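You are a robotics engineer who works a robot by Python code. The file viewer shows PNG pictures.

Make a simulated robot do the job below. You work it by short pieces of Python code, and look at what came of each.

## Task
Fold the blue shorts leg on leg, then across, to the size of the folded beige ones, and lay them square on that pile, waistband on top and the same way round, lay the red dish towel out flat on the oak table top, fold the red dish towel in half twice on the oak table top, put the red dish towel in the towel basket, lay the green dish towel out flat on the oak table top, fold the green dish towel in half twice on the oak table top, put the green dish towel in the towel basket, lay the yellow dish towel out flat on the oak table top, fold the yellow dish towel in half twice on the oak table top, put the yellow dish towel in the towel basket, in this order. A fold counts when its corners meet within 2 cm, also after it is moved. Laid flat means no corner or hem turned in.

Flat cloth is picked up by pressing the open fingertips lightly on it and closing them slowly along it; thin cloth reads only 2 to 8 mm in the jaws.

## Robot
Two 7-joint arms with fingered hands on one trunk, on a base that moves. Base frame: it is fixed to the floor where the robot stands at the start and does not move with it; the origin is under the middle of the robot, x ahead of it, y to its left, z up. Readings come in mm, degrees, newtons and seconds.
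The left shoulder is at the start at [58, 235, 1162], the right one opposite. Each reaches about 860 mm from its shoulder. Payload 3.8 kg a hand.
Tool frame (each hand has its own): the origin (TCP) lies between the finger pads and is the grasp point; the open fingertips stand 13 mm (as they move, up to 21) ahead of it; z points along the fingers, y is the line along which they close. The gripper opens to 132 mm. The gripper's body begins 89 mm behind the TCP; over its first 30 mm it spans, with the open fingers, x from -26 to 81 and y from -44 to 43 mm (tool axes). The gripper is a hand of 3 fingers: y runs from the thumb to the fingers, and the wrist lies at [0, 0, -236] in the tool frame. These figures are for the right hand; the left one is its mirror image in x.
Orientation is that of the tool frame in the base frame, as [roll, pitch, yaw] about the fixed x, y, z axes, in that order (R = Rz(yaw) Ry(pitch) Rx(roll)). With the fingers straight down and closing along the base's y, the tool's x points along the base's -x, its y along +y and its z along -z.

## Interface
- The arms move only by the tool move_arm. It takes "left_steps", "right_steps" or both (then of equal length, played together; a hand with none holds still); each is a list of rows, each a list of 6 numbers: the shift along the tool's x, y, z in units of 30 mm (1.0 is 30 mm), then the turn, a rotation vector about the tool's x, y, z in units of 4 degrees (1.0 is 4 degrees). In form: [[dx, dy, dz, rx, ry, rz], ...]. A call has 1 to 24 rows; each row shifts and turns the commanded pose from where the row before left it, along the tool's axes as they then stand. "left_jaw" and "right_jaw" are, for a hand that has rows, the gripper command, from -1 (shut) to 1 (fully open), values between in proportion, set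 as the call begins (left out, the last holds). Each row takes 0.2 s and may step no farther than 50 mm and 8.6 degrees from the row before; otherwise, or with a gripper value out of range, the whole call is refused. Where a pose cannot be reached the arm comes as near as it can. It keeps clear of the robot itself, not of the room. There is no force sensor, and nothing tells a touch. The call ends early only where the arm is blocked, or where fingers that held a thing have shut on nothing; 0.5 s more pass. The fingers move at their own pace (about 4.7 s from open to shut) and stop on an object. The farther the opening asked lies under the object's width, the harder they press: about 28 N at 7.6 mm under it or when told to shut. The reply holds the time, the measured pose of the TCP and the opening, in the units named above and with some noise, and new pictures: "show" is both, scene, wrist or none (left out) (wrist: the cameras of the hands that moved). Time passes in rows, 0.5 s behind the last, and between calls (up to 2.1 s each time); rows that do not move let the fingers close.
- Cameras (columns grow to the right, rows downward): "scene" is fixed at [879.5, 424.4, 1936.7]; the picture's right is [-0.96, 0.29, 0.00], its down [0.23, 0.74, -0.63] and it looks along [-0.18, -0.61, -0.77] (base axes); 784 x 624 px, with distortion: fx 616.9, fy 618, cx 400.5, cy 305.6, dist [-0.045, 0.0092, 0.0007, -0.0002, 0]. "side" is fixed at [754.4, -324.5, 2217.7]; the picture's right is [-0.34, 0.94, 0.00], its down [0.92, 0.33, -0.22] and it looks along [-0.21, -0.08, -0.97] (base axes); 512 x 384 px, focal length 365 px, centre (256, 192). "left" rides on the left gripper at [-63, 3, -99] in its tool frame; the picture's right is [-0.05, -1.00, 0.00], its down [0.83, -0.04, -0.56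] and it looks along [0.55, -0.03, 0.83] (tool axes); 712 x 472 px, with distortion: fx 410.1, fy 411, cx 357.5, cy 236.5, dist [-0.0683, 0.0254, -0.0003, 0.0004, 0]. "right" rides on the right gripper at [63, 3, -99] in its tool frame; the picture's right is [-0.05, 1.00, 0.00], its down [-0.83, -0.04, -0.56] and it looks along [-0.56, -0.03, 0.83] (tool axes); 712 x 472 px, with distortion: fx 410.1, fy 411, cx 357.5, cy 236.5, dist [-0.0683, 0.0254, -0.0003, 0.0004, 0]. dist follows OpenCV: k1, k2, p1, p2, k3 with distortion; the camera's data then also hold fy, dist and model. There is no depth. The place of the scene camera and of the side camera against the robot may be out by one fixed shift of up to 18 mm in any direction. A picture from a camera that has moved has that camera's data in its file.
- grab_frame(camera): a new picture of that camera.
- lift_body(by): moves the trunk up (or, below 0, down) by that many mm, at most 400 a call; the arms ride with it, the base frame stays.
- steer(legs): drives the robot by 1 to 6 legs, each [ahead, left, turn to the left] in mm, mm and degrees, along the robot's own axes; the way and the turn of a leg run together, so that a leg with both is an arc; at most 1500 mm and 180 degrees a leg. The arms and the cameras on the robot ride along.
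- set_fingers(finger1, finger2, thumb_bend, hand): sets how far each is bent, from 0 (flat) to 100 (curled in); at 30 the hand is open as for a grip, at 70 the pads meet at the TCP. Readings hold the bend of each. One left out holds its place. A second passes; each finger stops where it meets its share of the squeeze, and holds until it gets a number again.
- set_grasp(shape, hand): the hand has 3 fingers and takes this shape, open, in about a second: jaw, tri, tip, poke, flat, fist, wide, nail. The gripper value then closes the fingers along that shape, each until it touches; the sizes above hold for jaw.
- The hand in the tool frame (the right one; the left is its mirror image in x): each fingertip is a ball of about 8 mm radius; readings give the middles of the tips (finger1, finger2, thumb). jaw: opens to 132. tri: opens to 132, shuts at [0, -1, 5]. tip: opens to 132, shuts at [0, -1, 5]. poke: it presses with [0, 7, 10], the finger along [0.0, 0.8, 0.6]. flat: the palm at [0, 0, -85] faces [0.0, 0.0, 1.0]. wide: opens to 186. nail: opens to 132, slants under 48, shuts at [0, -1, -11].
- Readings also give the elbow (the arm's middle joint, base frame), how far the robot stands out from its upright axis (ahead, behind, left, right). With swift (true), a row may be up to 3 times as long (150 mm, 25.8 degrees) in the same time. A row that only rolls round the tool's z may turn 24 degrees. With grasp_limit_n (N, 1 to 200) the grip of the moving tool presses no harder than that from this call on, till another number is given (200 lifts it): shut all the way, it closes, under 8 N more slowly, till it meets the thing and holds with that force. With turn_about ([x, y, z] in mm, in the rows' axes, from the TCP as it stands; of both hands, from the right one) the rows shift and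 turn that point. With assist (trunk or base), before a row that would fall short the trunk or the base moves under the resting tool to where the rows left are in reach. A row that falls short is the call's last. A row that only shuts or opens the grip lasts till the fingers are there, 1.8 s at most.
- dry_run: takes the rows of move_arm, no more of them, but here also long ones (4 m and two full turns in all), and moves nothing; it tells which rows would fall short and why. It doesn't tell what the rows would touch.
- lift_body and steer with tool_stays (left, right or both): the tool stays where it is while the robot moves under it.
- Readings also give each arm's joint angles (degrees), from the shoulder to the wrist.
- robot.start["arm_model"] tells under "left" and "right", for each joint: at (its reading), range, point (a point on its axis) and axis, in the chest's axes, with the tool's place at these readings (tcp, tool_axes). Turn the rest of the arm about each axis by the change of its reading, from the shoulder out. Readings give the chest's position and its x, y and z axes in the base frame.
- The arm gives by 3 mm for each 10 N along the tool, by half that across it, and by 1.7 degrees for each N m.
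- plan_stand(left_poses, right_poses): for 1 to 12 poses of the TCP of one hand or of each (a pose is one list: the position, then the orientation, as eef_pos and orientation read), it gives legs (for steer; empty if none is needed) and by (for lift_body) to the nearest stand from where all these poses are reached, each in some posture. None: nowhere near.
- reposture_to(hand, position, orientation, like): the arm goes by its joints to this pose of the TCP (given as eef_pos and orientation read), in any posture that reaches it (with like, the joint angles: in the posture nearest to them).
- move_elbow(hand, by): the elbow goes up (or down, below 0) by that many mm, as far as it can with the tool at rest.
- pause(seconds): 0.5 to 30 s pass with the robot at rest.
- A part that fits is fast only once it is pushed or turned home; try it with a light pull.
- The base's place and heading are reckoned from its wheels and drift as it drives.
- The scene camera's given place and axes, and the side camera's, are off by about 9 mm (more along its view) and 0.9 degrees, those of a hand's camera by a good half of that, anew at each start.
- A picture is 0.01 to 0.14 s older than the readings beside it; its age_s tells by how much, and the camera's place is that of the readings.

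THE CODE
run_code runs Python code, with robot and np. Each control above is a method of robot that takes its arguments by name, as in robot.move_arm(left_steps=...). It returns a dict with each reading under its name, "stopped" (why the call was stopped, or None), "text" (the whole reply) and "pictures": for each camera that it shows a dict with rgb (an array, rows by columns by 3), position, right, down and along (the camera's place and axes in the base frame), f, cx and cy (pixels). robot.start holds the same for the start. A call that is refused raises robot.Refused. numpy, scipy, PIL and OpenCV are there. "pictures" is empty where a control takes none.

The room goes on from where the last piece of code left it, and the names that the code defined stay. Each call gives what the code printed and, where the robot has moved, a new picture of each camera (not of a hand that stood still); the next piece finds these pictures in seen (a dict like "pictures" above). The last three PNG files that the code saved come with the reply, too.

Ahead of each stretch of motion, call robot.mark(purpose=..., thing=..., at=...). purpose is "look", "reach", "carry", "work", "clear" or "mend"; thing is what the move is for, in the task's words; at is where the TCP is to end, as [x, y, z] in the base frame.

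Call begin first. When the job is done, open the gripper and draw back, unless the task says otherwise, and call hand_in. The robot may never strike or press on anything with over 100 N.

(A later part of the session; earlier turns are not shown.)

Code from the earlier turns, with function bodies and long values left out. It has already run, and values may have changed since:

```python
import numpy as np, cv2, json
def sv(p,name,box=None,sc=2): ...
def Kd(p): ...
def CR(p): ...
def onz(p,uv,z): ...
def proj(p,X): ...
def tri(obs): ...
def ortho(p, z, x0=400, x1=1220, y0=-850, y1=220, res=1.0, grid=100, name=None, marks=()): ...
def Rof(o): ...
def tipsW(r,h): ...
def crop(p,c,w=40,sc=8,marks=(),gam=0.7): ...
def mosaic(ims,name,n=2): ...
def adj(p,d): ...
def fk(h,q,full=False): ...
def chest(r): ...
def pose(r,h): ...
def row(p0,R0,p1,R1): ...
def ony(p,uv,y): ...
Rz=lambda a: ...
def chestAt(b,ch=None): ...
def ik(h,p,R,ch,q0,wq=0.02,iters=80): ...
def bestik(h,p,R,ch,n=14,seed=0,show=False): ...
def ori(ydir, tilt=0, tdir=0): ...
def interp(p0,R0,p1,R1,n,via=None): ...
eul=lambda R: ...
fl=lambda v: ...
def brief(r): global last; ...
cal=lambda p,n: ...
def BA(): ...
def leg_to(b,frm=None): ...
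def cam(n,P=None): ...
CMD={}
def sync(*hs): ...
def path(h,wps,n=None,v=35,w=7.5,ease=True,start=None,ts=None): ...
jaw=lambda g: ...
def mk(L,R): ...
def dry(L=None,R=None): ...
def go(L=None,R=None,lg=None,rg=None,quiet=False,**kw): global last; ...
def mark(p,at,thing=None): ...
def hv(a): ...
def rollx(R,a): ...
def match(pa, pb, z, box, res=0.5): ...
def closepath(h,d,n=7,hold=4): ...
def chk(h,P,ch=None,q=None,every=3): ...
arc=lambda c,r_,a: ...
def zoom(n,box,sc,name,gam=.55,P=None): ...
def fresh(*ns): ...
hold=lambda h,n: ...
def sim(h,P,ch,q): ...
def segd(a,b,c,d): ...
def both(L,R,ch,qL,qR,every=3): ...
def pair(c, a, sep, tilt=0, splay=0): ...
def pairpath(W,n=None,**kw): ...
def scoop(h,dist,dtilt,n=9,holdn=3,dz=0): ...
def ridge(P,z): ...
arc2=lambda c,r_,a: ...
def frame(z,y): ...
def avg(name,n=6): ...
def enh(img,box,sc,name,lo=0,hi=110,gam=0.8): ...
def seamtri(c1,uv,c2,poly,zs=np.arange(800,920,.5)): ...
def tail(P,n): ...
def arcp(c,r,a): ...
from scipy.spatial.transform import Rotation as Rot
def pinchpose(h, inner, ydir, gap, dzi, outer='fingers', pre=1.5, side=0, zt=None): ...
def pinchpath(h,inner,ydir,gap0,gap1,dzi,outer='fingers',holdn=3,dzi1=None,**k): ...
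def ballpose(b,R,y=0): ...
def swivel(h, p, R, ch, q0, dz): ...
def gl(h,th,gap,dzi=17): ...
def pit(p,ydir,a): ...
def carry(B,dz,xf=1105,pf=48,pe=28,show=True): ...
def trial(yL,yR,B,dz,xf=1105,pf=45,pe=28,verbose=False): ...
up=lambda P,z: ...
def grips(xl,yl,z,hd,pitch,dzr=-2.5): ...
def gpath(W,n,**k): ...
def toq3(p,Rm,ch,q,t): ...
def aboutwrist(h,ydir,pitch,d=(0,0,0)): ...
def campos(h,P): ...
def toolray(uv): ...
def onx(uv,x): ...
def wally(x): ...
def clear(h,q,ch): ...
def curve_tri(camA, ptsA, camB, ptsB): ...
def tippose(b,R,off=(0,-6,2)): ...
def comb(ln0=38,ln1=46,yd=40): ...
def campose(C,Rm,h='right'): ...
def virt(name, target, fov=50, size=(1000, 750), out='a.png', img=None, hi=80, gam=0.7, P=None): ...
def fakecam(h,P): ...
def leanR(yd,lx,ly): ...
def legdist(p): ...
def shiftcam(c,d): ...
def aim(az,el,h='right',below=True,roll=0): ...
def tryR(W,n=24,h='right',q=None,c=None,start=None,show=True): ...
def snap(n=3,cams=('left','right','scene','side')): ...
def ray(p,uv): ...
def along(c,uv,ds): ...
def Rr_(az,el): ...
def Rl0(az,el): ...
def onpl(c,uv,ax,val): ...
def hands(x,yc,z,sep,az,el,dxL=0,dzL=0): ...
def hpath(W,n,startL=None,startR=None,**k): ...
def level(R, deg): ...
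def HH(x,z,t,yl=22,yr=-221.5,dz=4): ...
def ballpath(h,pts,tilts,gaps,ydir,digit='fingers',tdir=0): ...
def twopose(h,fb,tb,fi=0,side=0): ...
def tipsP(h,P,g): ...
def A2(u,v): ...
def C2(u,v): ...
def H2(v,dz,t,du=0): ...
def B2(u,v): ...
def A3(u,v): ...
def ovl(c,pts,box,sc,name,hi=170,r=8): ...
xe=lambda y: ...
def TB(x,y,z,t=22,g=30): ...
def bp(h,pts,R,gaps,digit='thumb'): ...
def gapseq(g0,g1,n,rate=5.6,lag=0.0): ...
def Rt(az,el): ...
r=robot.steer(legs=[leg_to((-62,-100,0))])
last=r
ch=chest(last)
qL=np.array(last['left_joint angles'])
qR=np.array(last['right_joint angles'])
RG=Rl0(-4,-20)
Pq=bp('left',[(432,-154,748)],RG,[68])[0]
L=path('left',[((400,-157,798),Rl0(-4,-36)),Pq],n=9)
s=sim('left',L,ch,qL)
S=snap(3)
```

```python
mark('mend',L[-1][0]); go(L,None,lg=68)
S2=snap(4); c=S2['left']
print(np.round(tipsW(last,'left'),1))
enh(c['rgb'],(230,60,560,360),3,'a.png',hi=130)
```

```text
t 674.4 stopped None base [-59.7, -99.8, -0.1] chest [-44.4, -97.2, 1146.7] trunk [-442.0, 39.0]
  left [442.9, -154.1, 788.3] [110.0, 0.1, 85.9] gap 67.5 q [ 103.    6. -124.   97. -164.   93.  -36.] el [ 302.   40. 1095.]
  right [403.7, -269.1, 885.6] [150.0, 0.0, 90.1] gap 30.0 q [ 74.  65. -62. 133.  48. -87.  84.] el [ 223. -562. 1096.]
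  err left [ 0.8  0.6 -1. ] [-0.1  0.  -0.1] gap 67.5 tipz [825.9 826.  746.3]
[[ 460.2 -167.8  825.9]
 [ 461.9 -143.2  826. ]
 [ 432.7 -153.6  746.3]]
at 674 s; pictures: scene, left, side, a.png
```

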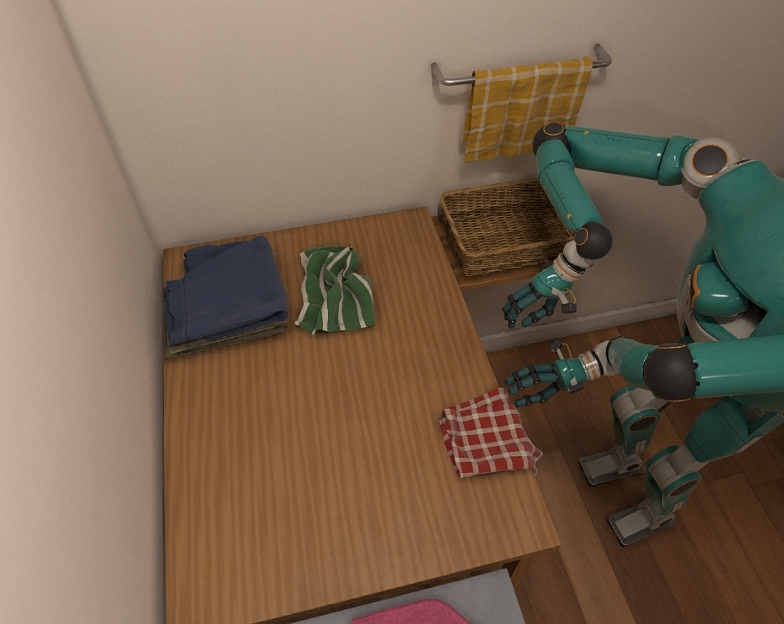

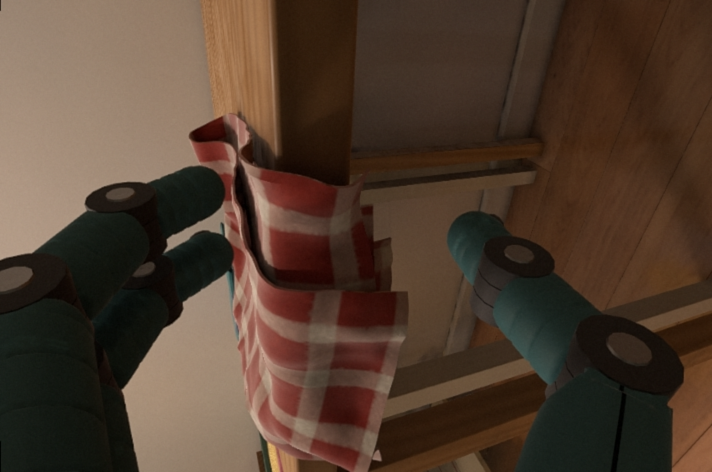

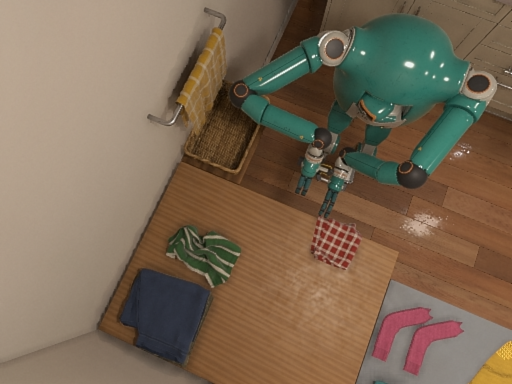

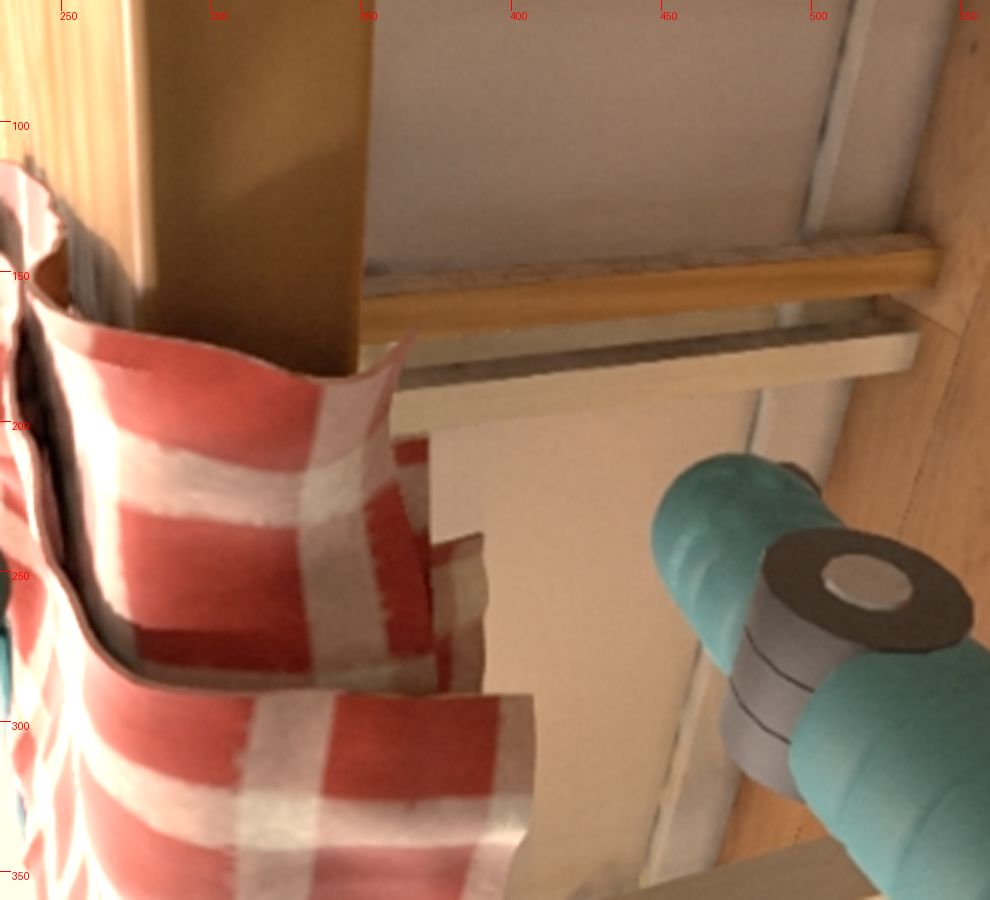

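```python
enh(S['left']['rgb'],(130,100,290,240),6,'b.png',hi=120)
c1_=S['left'];c2_=S2['left']
print('BL tip',tri([(c1_,(214,134)),(c2_,(368,170))]))
print('TL tip',tri([(c1_,(265,209)),(c2_,(407,291))]))
print('kink',tri([(c1_,(201,137)),(c2_,(346,186))]))
def linetri(ca,a1,a2,cb,b1):
    n=np.cross(ray(ca,a1)[0],ray(ca,a2)[0]); v=ray(cb,b1)[0]; t=n@(ca['position']-cb['position'])/(n@v); return cb['position']+t*v
print('slab bottom',linetri(c1_,(180,0),(197,120),c2_,(351,150)),linetri(c1_,(180,0),(197,120),c2_,(354,70)))
print('slab top',linetri(c1_,(131,0),(146,120),c2_,(277,150)),linetri(c1_,(131,0),(146,120),c2_,(275,70)))
for nm,uv in [('BR',(373,205)),('TR',(391,238)),('BLhem',(360,205))]: print(nm,[np.round(onpl(c2_,uv,0,x),1) for x in (466,471,476)])
```

```text
BL tip (array([ 487.2, -156.8,  760.5]), [0.8970104465449737, 0.8970104465449968])
TL tip (array([ 459.5, -115.4,  752.9]), [0.29894697510192886, 0.2989469751017813])
kink (array([ 468.4, -161.1,  777.5]), [1.032462959175321, 1.0324629591755272])
slab bottom [ 486.4 -166.8  768.8] [ 480.1 -196.5  770.7]
slab top [ 480.8 -171.   797.9] [ 471.5 -198.2  798.6]
BR [array([ 466. , -152.7,  767.3]), array([ 471. , -150.1,  765.1]), array([ 476. , -147.5,  762.9])]
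TR [array([ 466. , -137.6,  759. ]), array([ 471. , -134.5,  756.5]), array([ 476. , -131.3,  754. ])]
BLhem [array([ 466. , -153.3,  772.3]), array([ 471. , -150.8,  770.3]), array([ 476. , -148.3,  768.4])]
at 674 s; pictures: b.png
```

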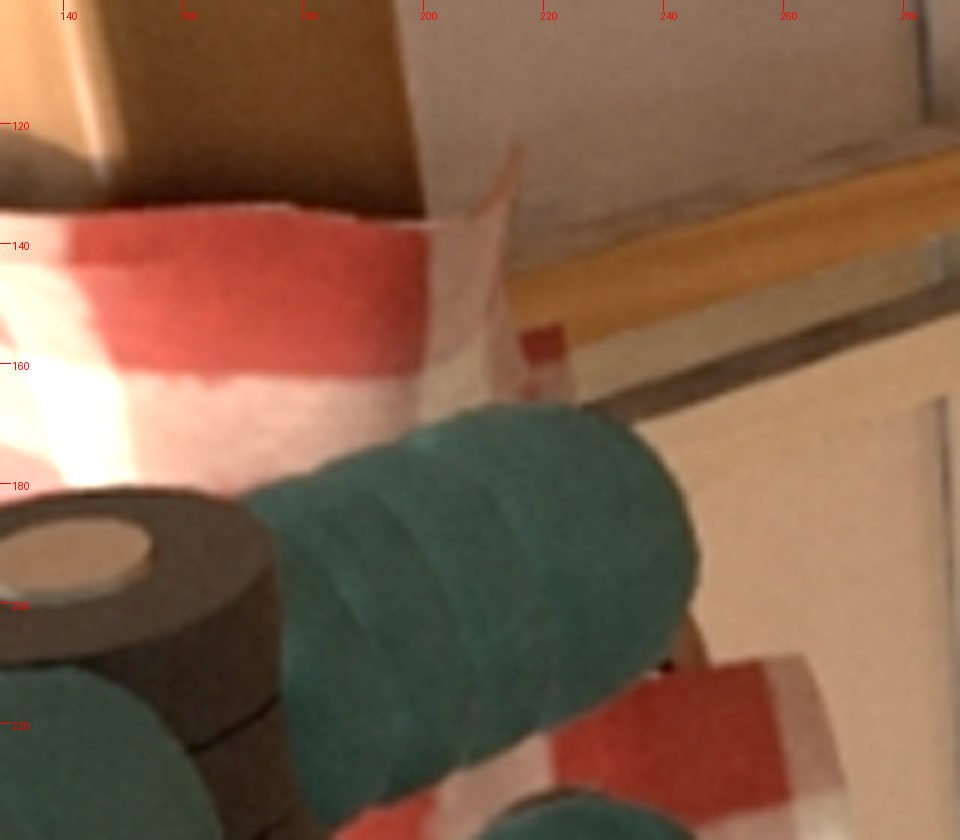

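```python
print('BL tip',tri([(c1_,(216,123)),(c2_,(368,170))]))
print('BR tip',tri([(c1_,(223.3,153.3)),(c2_,(372.5,204.5))]))
print('TL tip',tri([(c1_,(263.3,208.5)),(c2_,(406.5,291))]))
print('s13 start',tri([(c1_,(201.3,136.5)),(c2_,(336,185))]))
print('slab bottom',linetri(c1_,(195,100),(199.5,134),c2_,(350,165)),linetri(c1_,(195,100),(199.5,134),c2_,(352,120)))
print('slab top',linetri(c1_,(142,101),(146.5,130),c2_,(276,150)),linetri(c1_,(142,101),(146.5,130),c2_,(274,110)))
```

```text
BL tip (array([ 463.3, -167.8,  771.4]), [0.5645672976288105, 0.5645672976287738])
BR tip (array([ 475. , -148.3,  763.6]), [0.010179080551202202, 0.01017908055114983])
TL tip (array([ 459.4, -115.9,  753.6]), [0.11341305875124186, 0.11341305875104944])
s13 start (array([ 458.1, -165.4,  783.8]), [0.036218700055340856, 0.036218700055342216])
slab bottom [ 485.  -161.3  769.5] [ 480.7 -179.6  770.8]
slab top [ 481.2 -170.8  798.2] [ 476.5 -185.5  798.8]
at 674 s; pictures: none, as the robot has not moved
```

```python
pts=[(448,748),(464,750),(475,754),(475,760),(470,764),(467,770),(465.5,777),(464,785),(460,793),(455,799),(453,801)]
P=bp('left',[(x,-158.5,z+1) for x,z in pts],RG,[68]*len(pts))
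if dry(P):
    mark('mend',P[-1][0]); go(P,None)
S=snap(4); c=S['left']
print(np.round(tipsW(last,'left'),1))
enh(c['rgb'],(330,120,590,360),3.8,'a.png',hi=130)
enh(S['scene']['rgb'],(480,370,550,430),13,'b.png',hi=150)
```

```text
every row is in reach
t 677.6 stopped None base [-59.7, -99.8, -0.1] chest [-44.7, -97.3, 1147.2] trunk [-442.0, 39.0]
  left [463.4, -159.4, 842.3] [110.0, 0.1, 85.8] gap 67.5 q [ 113.    8. -123.  101. -158.   90.  -36.] el [ 307.   36. 1153.]
  right [403.7, -269.2, 885.5] [150.0, 0.0, 90.1] gap 30.0 q [ 74.  65. -62. 133.  48. -87.  84.] el [ 223. -562. 1096.]
  err left [ 0.3 -0.2 -1. ] [-0.1  0.  -0.2] gap 67.5 tipz [879.9 880.  800.3]
[[ 480.7 -173.1  879.9]
 [ 482.5 -148.5  880. ]
 [ 453.2 -158.9  800.3]]
at 678 s; pictures: scene, left, side, a.png, b.png
```

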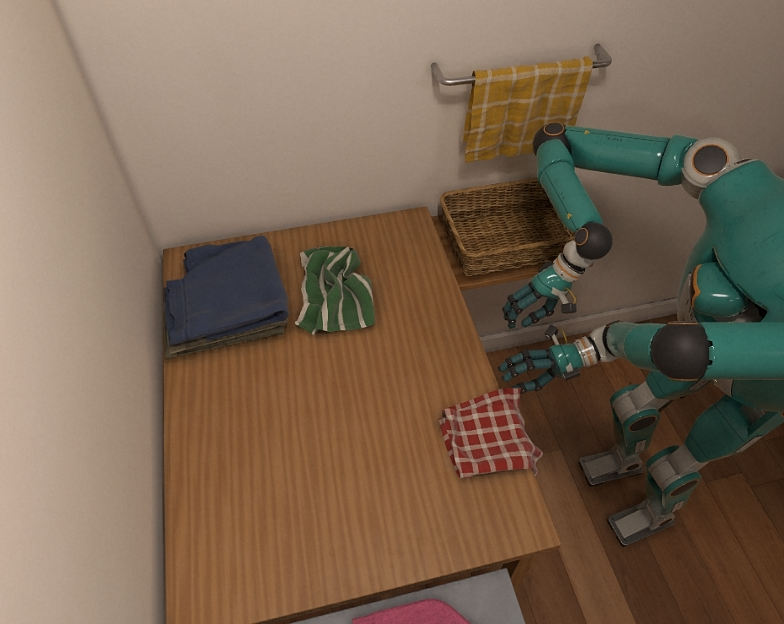

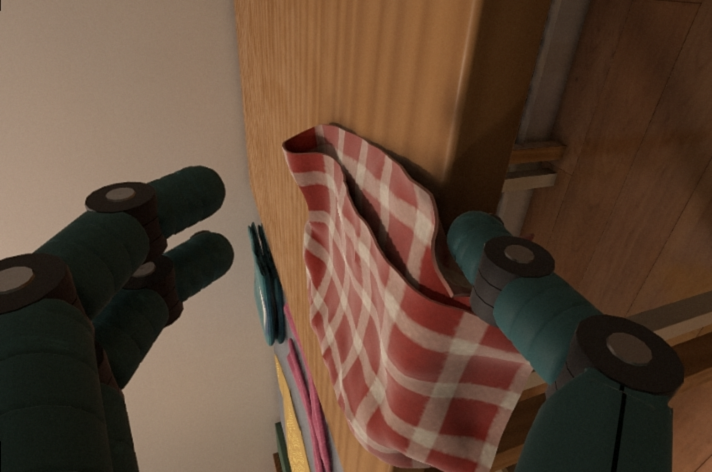

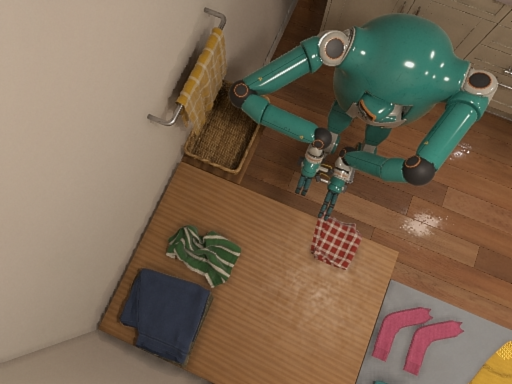

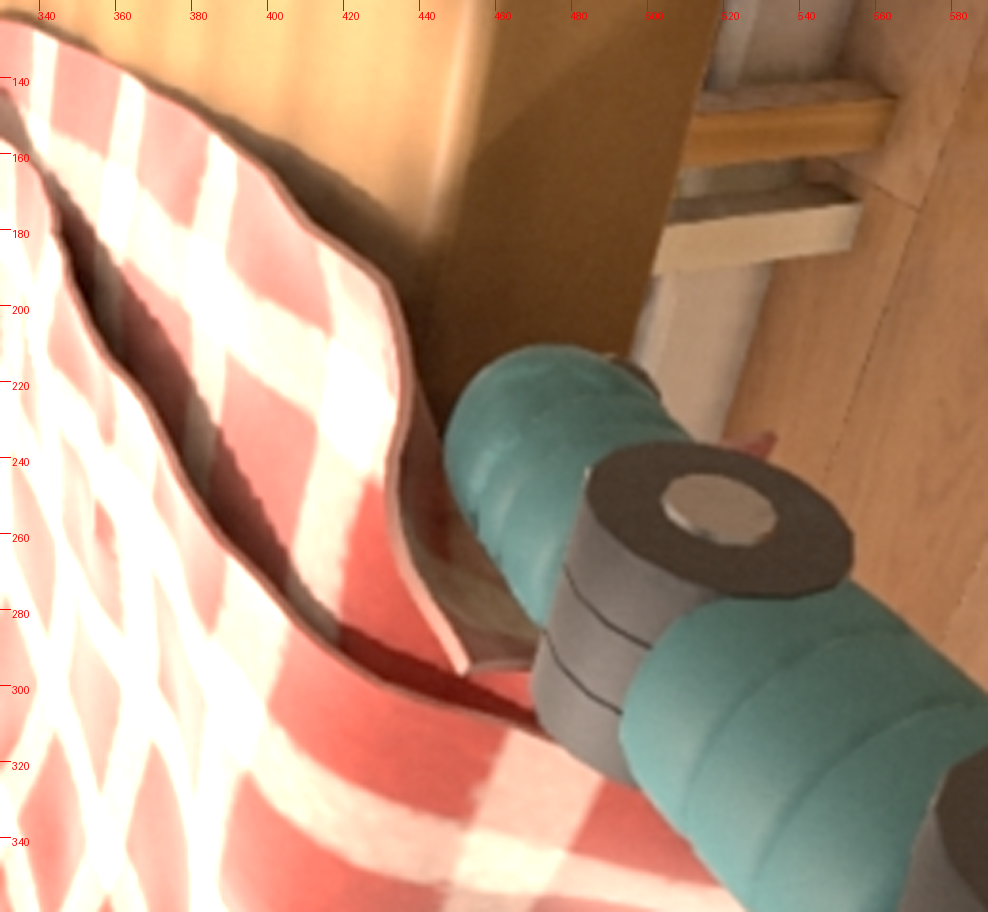

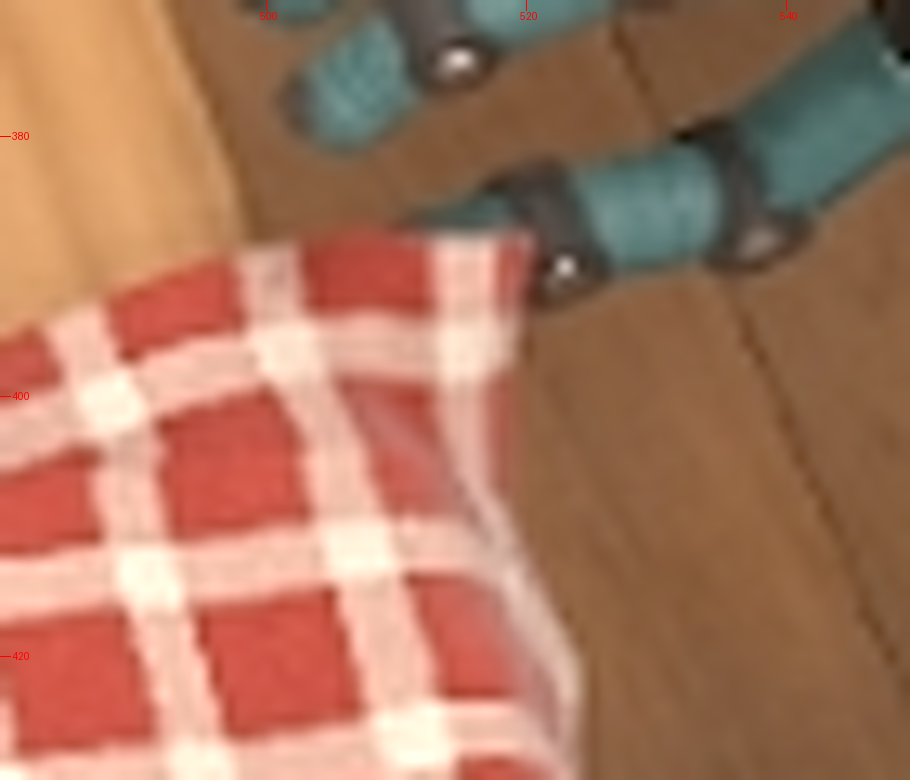

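```python
n=14
gg=gapseq(67.5,-4,n,lag=0.3)
ys=np.interp(np.arange(1,n+1),[0,4,n],[-158.5,-149,-149])
P=bp('left',[(452,y,802) for y in ys],RG,gg)
if dry(P):
    mark('mend',P[-1][0]); go(P,None,lg=0)
S=snap(4); c=S['left']
print(np.round(tipsW(last,'left'),1),last['left_fingertips'])
enh(c['rgb'],(230,120,490,360),3.8,'a.png',hi=150)
enh(S['scene']['rgb'],(480,370,550,430),13,'b.png',hi=150)
```

```text
every row is in reach
t 681.2 stopped None base [-59.7, -99.8, -0.1] chest [-44.7, -97.2, 1147.2] trunk [-442.0, 39.0]
  left [450.5, -148.9, 809.2] [110.0, 0.1, 85.9] gap 0.0 q [ 109.    7. -126.  100. -160.   91.  -33.] el [ 305.   34. 1126.]
  right [403.7, -269.1, 885.5] [150.0, 0.0, 90.1] gap 30.0 q [ 74.  65. -62. 133.  48. -87.  84.] el [ 223. -562. 1096.]
  err left [ 0.7 -0.1 -0.3] [-0.1  0.  -0.1] gap 0.0 tipz [810.5 810.3 807.2]
[[ 455.5 -161.5  810.5]
 [ 458.4 -137.1  810.3]
 [ 454.2 -149.9  807.2]] [[-12.2, 3.2, 5.1], [12.3, 3.5, 6.2], [-0.7, -0.6, 4.2]]
at 681 s; pictures: scene, left, side, a.png, b.png
```

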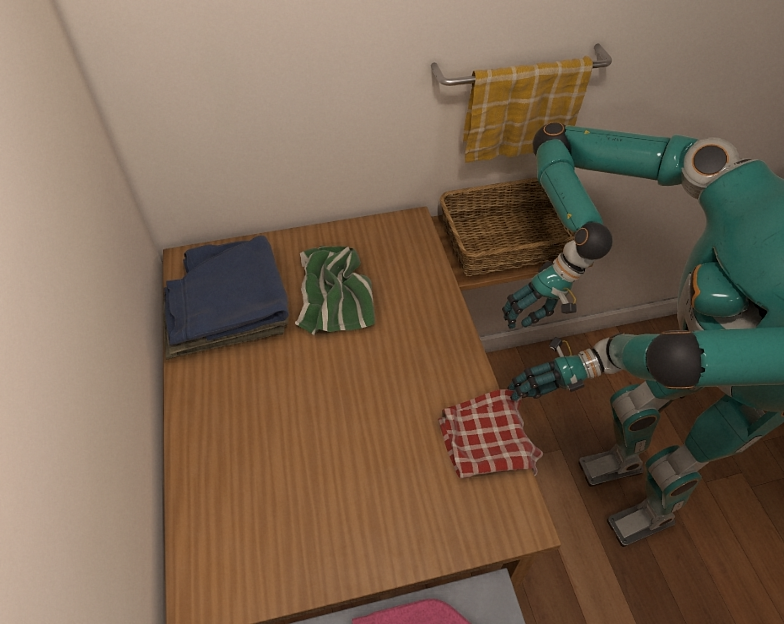

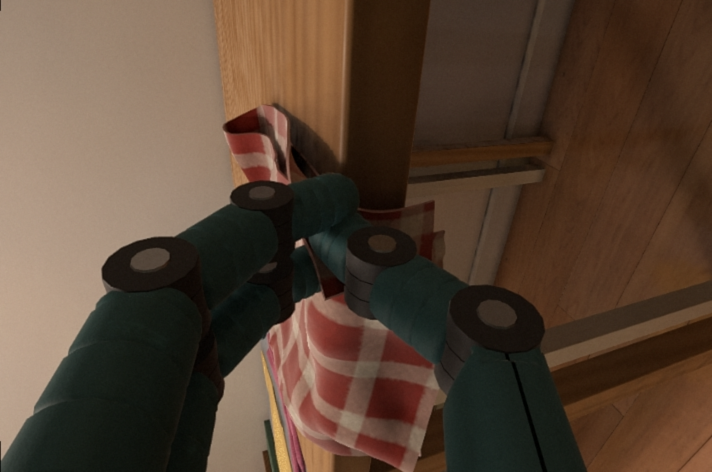

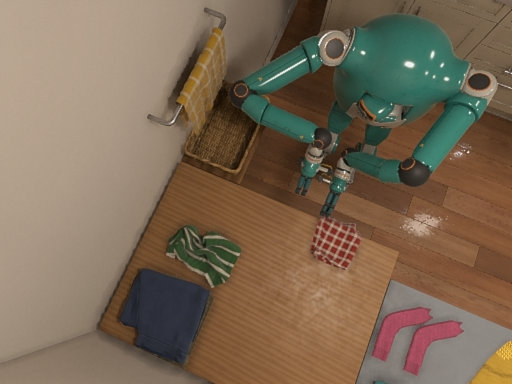

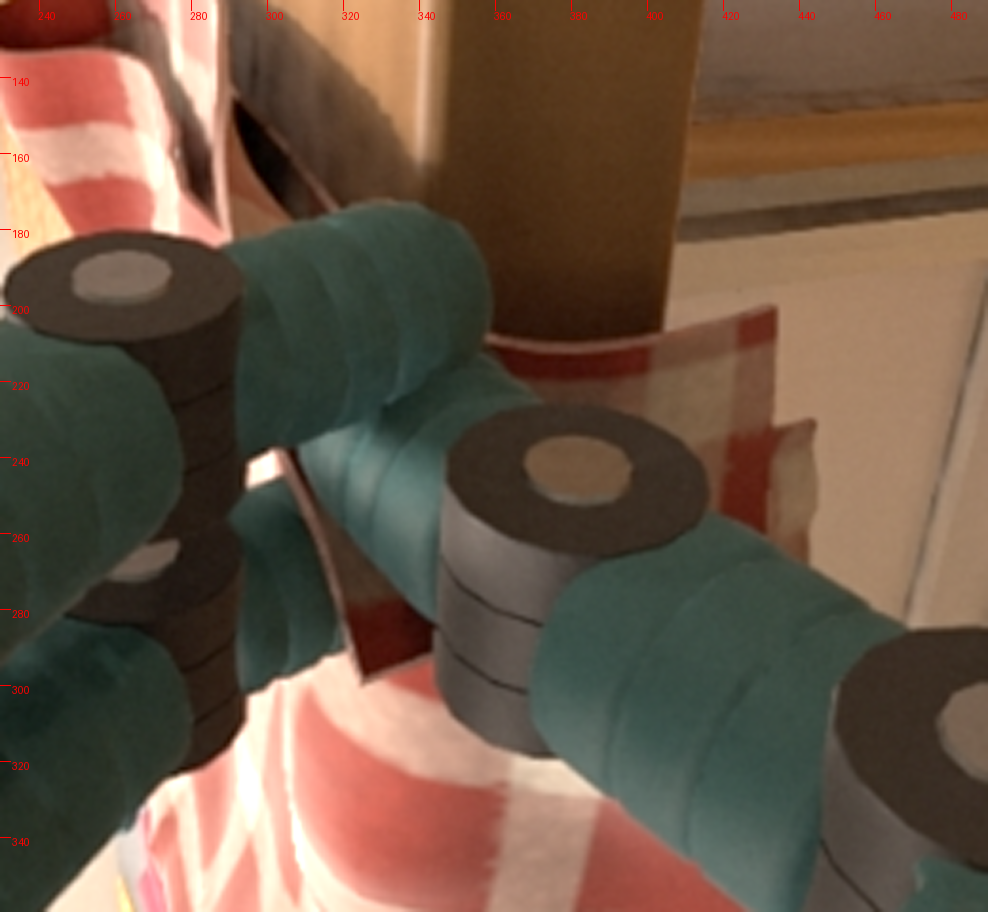

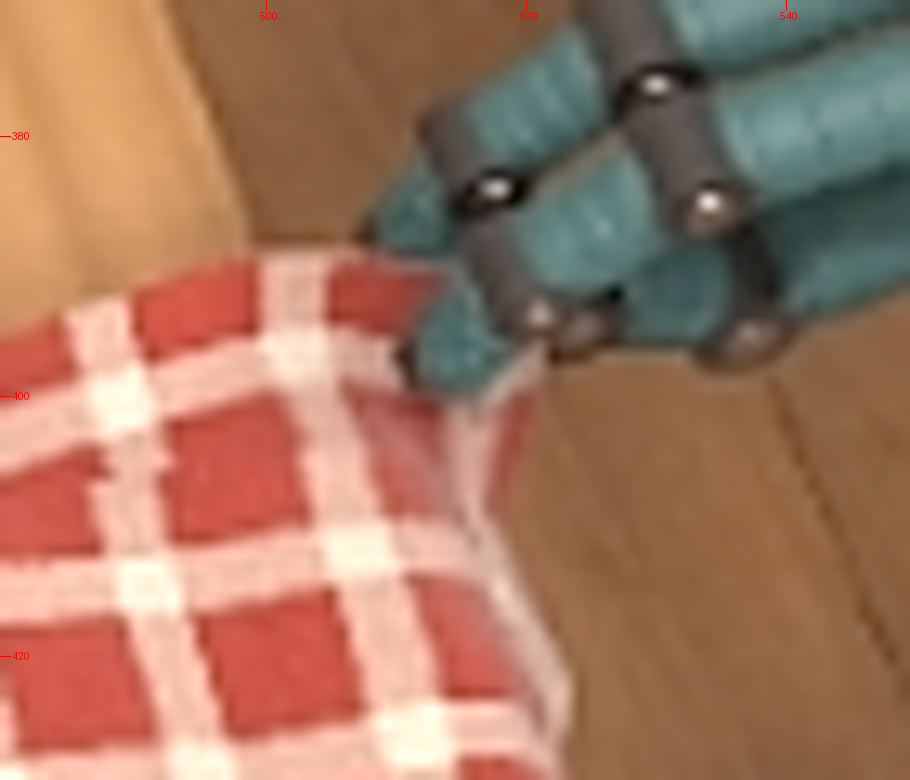

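```python
ch=chest(last); qL=np.array(last['left_joint angles']); qR=np.array(last['right_joint angles'])
def RLr(az,el,roll): return Rl0(az,el)@Rz(roll)
W=[((452,-138,850),RLr(-4,-26,-25)),((456,-90,905),RLr(-5,-35,-65)),((462,-20,925),RLr(-6,-44,-105)),((470,45,910),RLr(-8,-50,-145)),((478,90,875),RLr(-10,-55,-180))]
L=path('left',W,n=24,ease=False)
s=sim('left',L,ch,qL);print(max(a[0] for a in s),[np.round(a[1]) for a in s[::6]],np.round(s[-1][1]))
print(dry(L))
print(max(np.degrees(Rot.from_matrix(a[1].T@b[1]).magnitude()) for a,b in zip(L,L[1:])))
```

```text
0.08785803464083965 [array([ 109.,   10., -123.,  102., -160.,   91.,  -30.]), array([ 104.,   31., -102.,  117., -157.,   90.,   -9.]), array([  93.,   49.,  -82.,  126., -148.,   86.,   14.]), array([  80.,   62.,  -67.,  126., -140.,   77.,   40.])] [  69.   66.  -58.  121. -134.   71.   64.]
every row is in reach
True
7.471472812359061
at 681 s; pictures: scene, side
```

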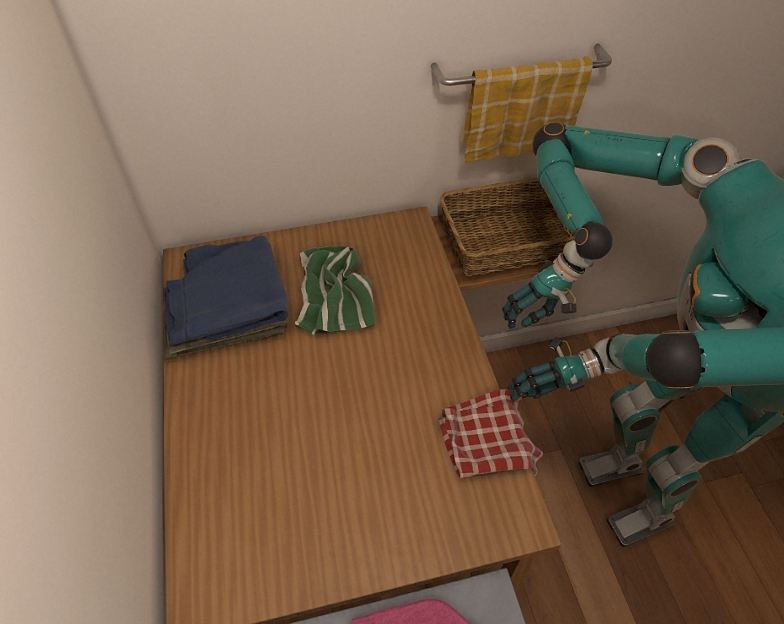

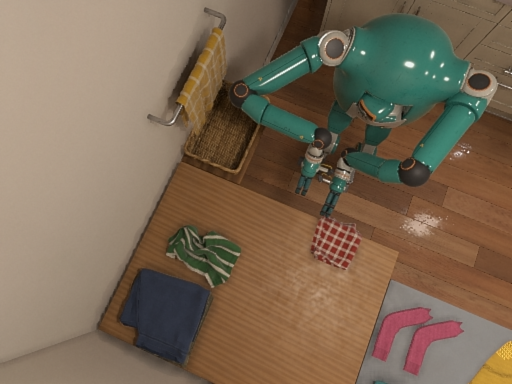

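```python
RGr=Rt(2,-20)
Pq=bp('right',[(428,-140,745)],RGr,[68])[0]
R=path('right',[((405,-290,860),Rt(2,-48)),((415,-240,805),Rt(2,-28)),Pq],n=24)
both(L,R,ch,qL,qR,6)
s=sim('right',R,ch,qR);print(np.array([clear('right',a[1],ch) for a in s]).min(0))
if dry(L,R):
    mark('mend',L[-1][0]); go(L,R,rg=68)
print(last['left_fingertips'])
S=snap(4)
enh(S['right']['rgb'],(130,60,530,400),2.5,'a.png',hi=130)
enh(S['scene']['rgb'],(420,370,600,530),5,'b.png',hi=170)
```

```text
0 L 0 [ 450. -147.  822.] [ 109.   10. -123.  102. -160.   91.  -30.] R 0 [ 403. -273.  884.] [ 73.  66. -62. 134.  46. -86.  85.] elR [ 218. -566. 1095.] d 194
6 L 0 [ 454. -110.  890.] [ 104.   31. -102.  117. -157.   90.   -9.] R 0 [ 406. -288.  851.] [ 62.  67. -68. 138.  17. -81.  89.] elR [ 185. -585. 1061.] d 197
12 L 0 [460. -37. 923.] [  93.   49.  -82.  126. -148.   86.   14.] R 0 [ 413. -248.  809.] [ 54.  54. -76. 130. -13. -84.  94.] elR [ 182. -547.  986.] d 283
18 L 0 [469.  40. 912.] [  80.   62.  -67.  126. -140.   77.   40.] R 0 [ 425. -194.  792.] [ 54.  42. -79. 120. -24. -86.  96.] elR [ 193. -495.  944.] d 332
23 L 0 [478.  90. 875.] [  69.   66.  -58.  121. -134.   71.   64.] R 0 [ 438. -140.  786.] [ 56.  32. -80. 110. -28. -87.  96.] elR [ 204. -441.  922.] d 333
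[106 128 428]
every row is in reach
t 686.6 stopped None base [-59.7, -99.8, -0.1] chest [-44.4, -97.3, 1146.6] trunk [-442.0, 39.0]
  left [478.6, 90.0, 874.3] [-144.9, 0.2, -99.8] gap 0.0 q [  77.   69.  -69.  121. -134.   66.   69.] el [ 216.  378. 1117.]
  right [438.4, -139.2, 785.8] [110.3, -0.1, 91.9] gap 67.5 q [ 56.  32. -80. 110. -28. -87.  96.] el [ 204. -441.  921.]
  err left [ 0.6  0.  -0.7] [ 0.2 -0.1  0.2] gap 0.0 tipz [871.4 868.8 872.2]
  err right [ 0.3  0.4 -0.5] [ 0.1  0.3 -0.1] gap 67.5 tipz [823.1 823.8 744.2]
[[-11.9, 0.1, 3.5], [12.1, 2.2, 5.1], [0.5, 1.6, 1.4]]
at 687 s; pictures: scene, right, left, side, a.png, b.png
```

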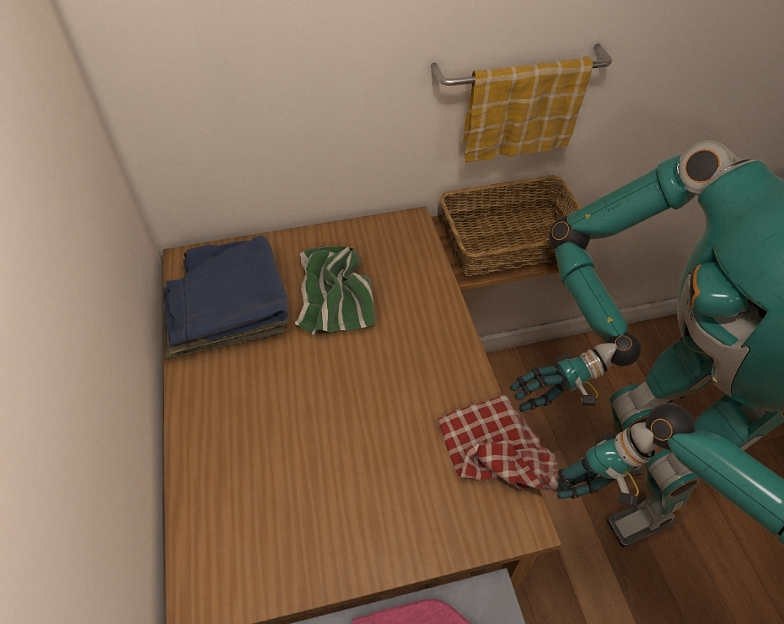

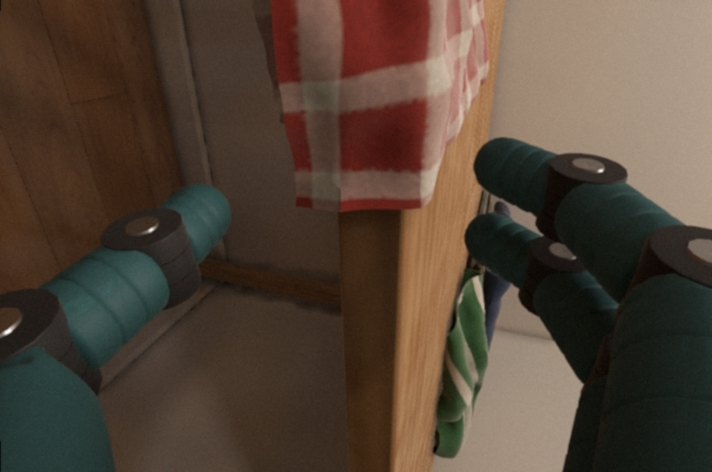

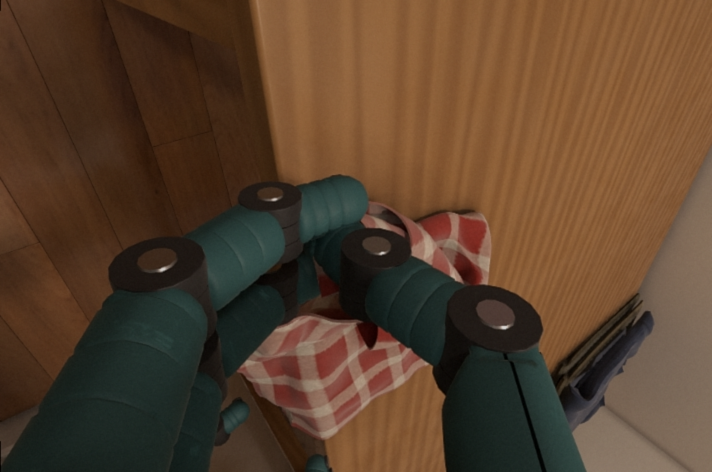

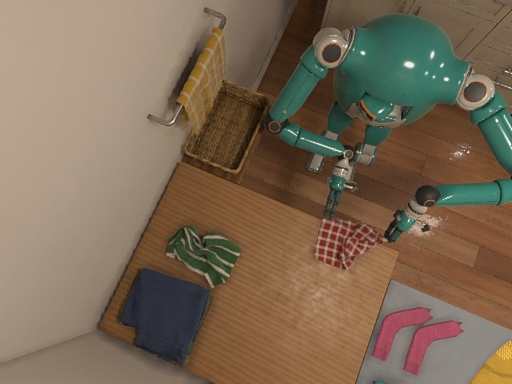

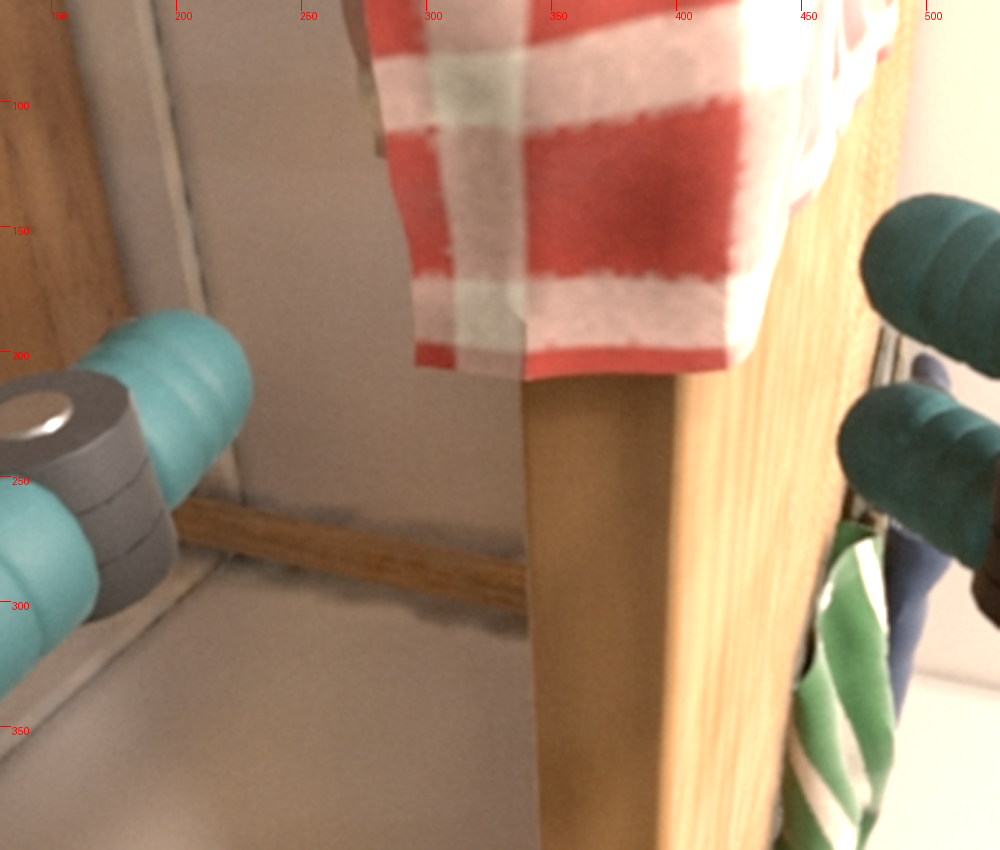

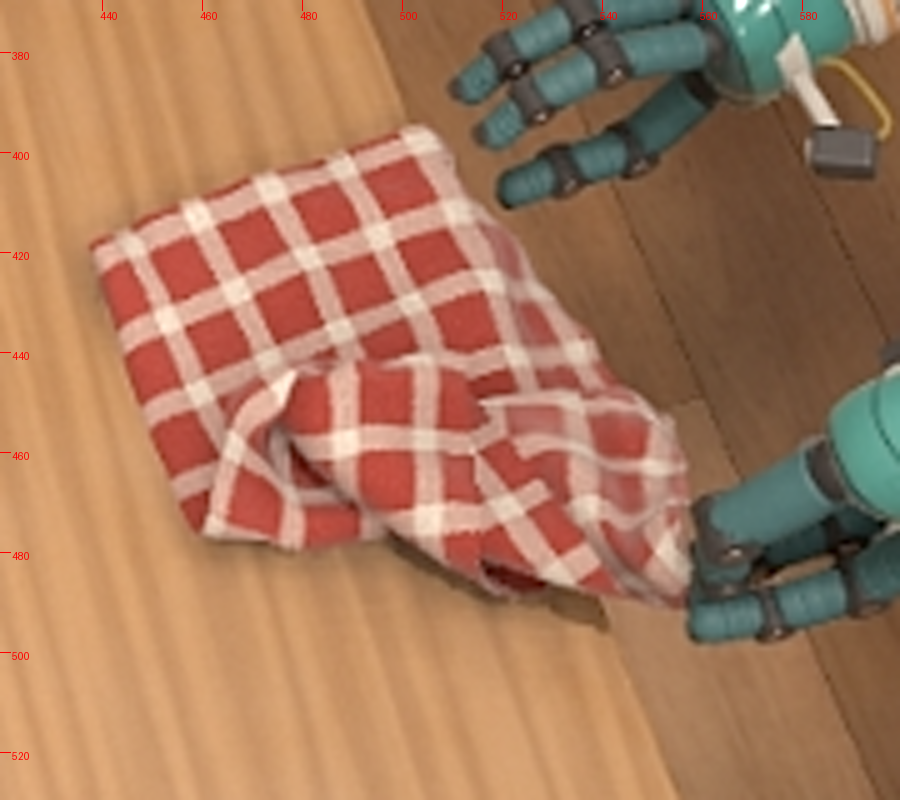

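```python
c=S['right']
for nm,uv in [('BR tip',(296,206)),('BR hem',(294,170)),('hem2',(283,110)),('TR',(281,122)),('s12 edge',(423,206)),('slab bot',(340,215)),('slab top',(402,215))]:
    print(nm,[np.round(onpl(c,uv,0,x),1) for x in (466,471,476)])
print(np.round(onz(S['scene'],(504,395),803),1))
```

```text
BR tip [array([ 466. , -153.5,  753.2]), array([ 471. , -156.5,  750.1]), array([ 476. , -159.5,  747. ])]
BR hem [array([ 466. , -139.1,  754.1]), array([ 471. , -141.5,  751.1]), array([ 476. , -143.8,  748.1])]
hem2 [array([ 466. , -118.1,  752.6]), array([ 471. , -119.6,  749.5]), array([ 476. , -121. ,  746.4])]
TR [array([ 466. , -122.2,  751.3]), array([ 471. , -123.8,  748.1]), array([ 476. , -125.5,  745. ])]
s12 edge [array([ 466. , -146. ,  800.8]), array([ 471. , -148.6,  799.7]), array([ 476. , -151.3,  798.7])]
slab bot [array([ 466. , -154.3,  770.9]), array([ 471. , -157.4,  768.6]), array([ 476. , -160.4,  766.3])]
slab top [array([ 466. , -150.5,  793.8]), array([ 471. , -153.3,  792.5]), array([ 476. , -156.2,  791.1])]
[ 474.4 -151.2  803. ]
at 687 s; pictures: none, as the robot has not moved
```

```python
pts=[(444,738),(462,737),(477,740),(483,748),(478,754),(471,759),(466,766),(463,775),(458,785),(451,792),(445,795)]
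P=bp('right',[(x,-139,z+0.5) for x,z in pts],RGr,[68]*len(pts))
if dry(None,P):
    mark('mend',P[-1][0]); go(None,P)
S=snap(4); c=S['right']
print(np.round(tipsW(last,'right'),1))
enh(c['rgb'],(100,100,400,360),3.4,'a.png',hi=150)
enh(S['scene']['rgb'],(485,375,555,435),13,'b.png',hi=170)
```

```text
every row is in reach
t 689.6 stopped None base [-59.7, -99.8, -0.1] chest [-44.4, -97.2, 1146.8] trunk [-442.0, 39.0]
  left [478.7, 89.9, 874.5] [-144.9, 0.2, -100.0] gap 0.0 q [  77.   69.  -69.  121. -134.   66.   69.] el [ 216.  378. 1117.]
  right [455.9, -138.7, 836.3] [109.9, 0.1, 92.0] gap 67.5 q [ 60.  34. -76. 115. -22. -90.  91.] el [ 223. -444.  943.]
  err right [ 0.8 -0.1 -0.5] [-0.1 -0.1  0. ] gap 67.5 tipz [873.7 874.5 794.7]
[[ 474.5 -125.5  873.7]
 [ 476.7 -149.7  874.5]
 [ 446.1 -139.3  794.7]]
at 690 s; pictures: scene, right, side, a.png, b.png
```

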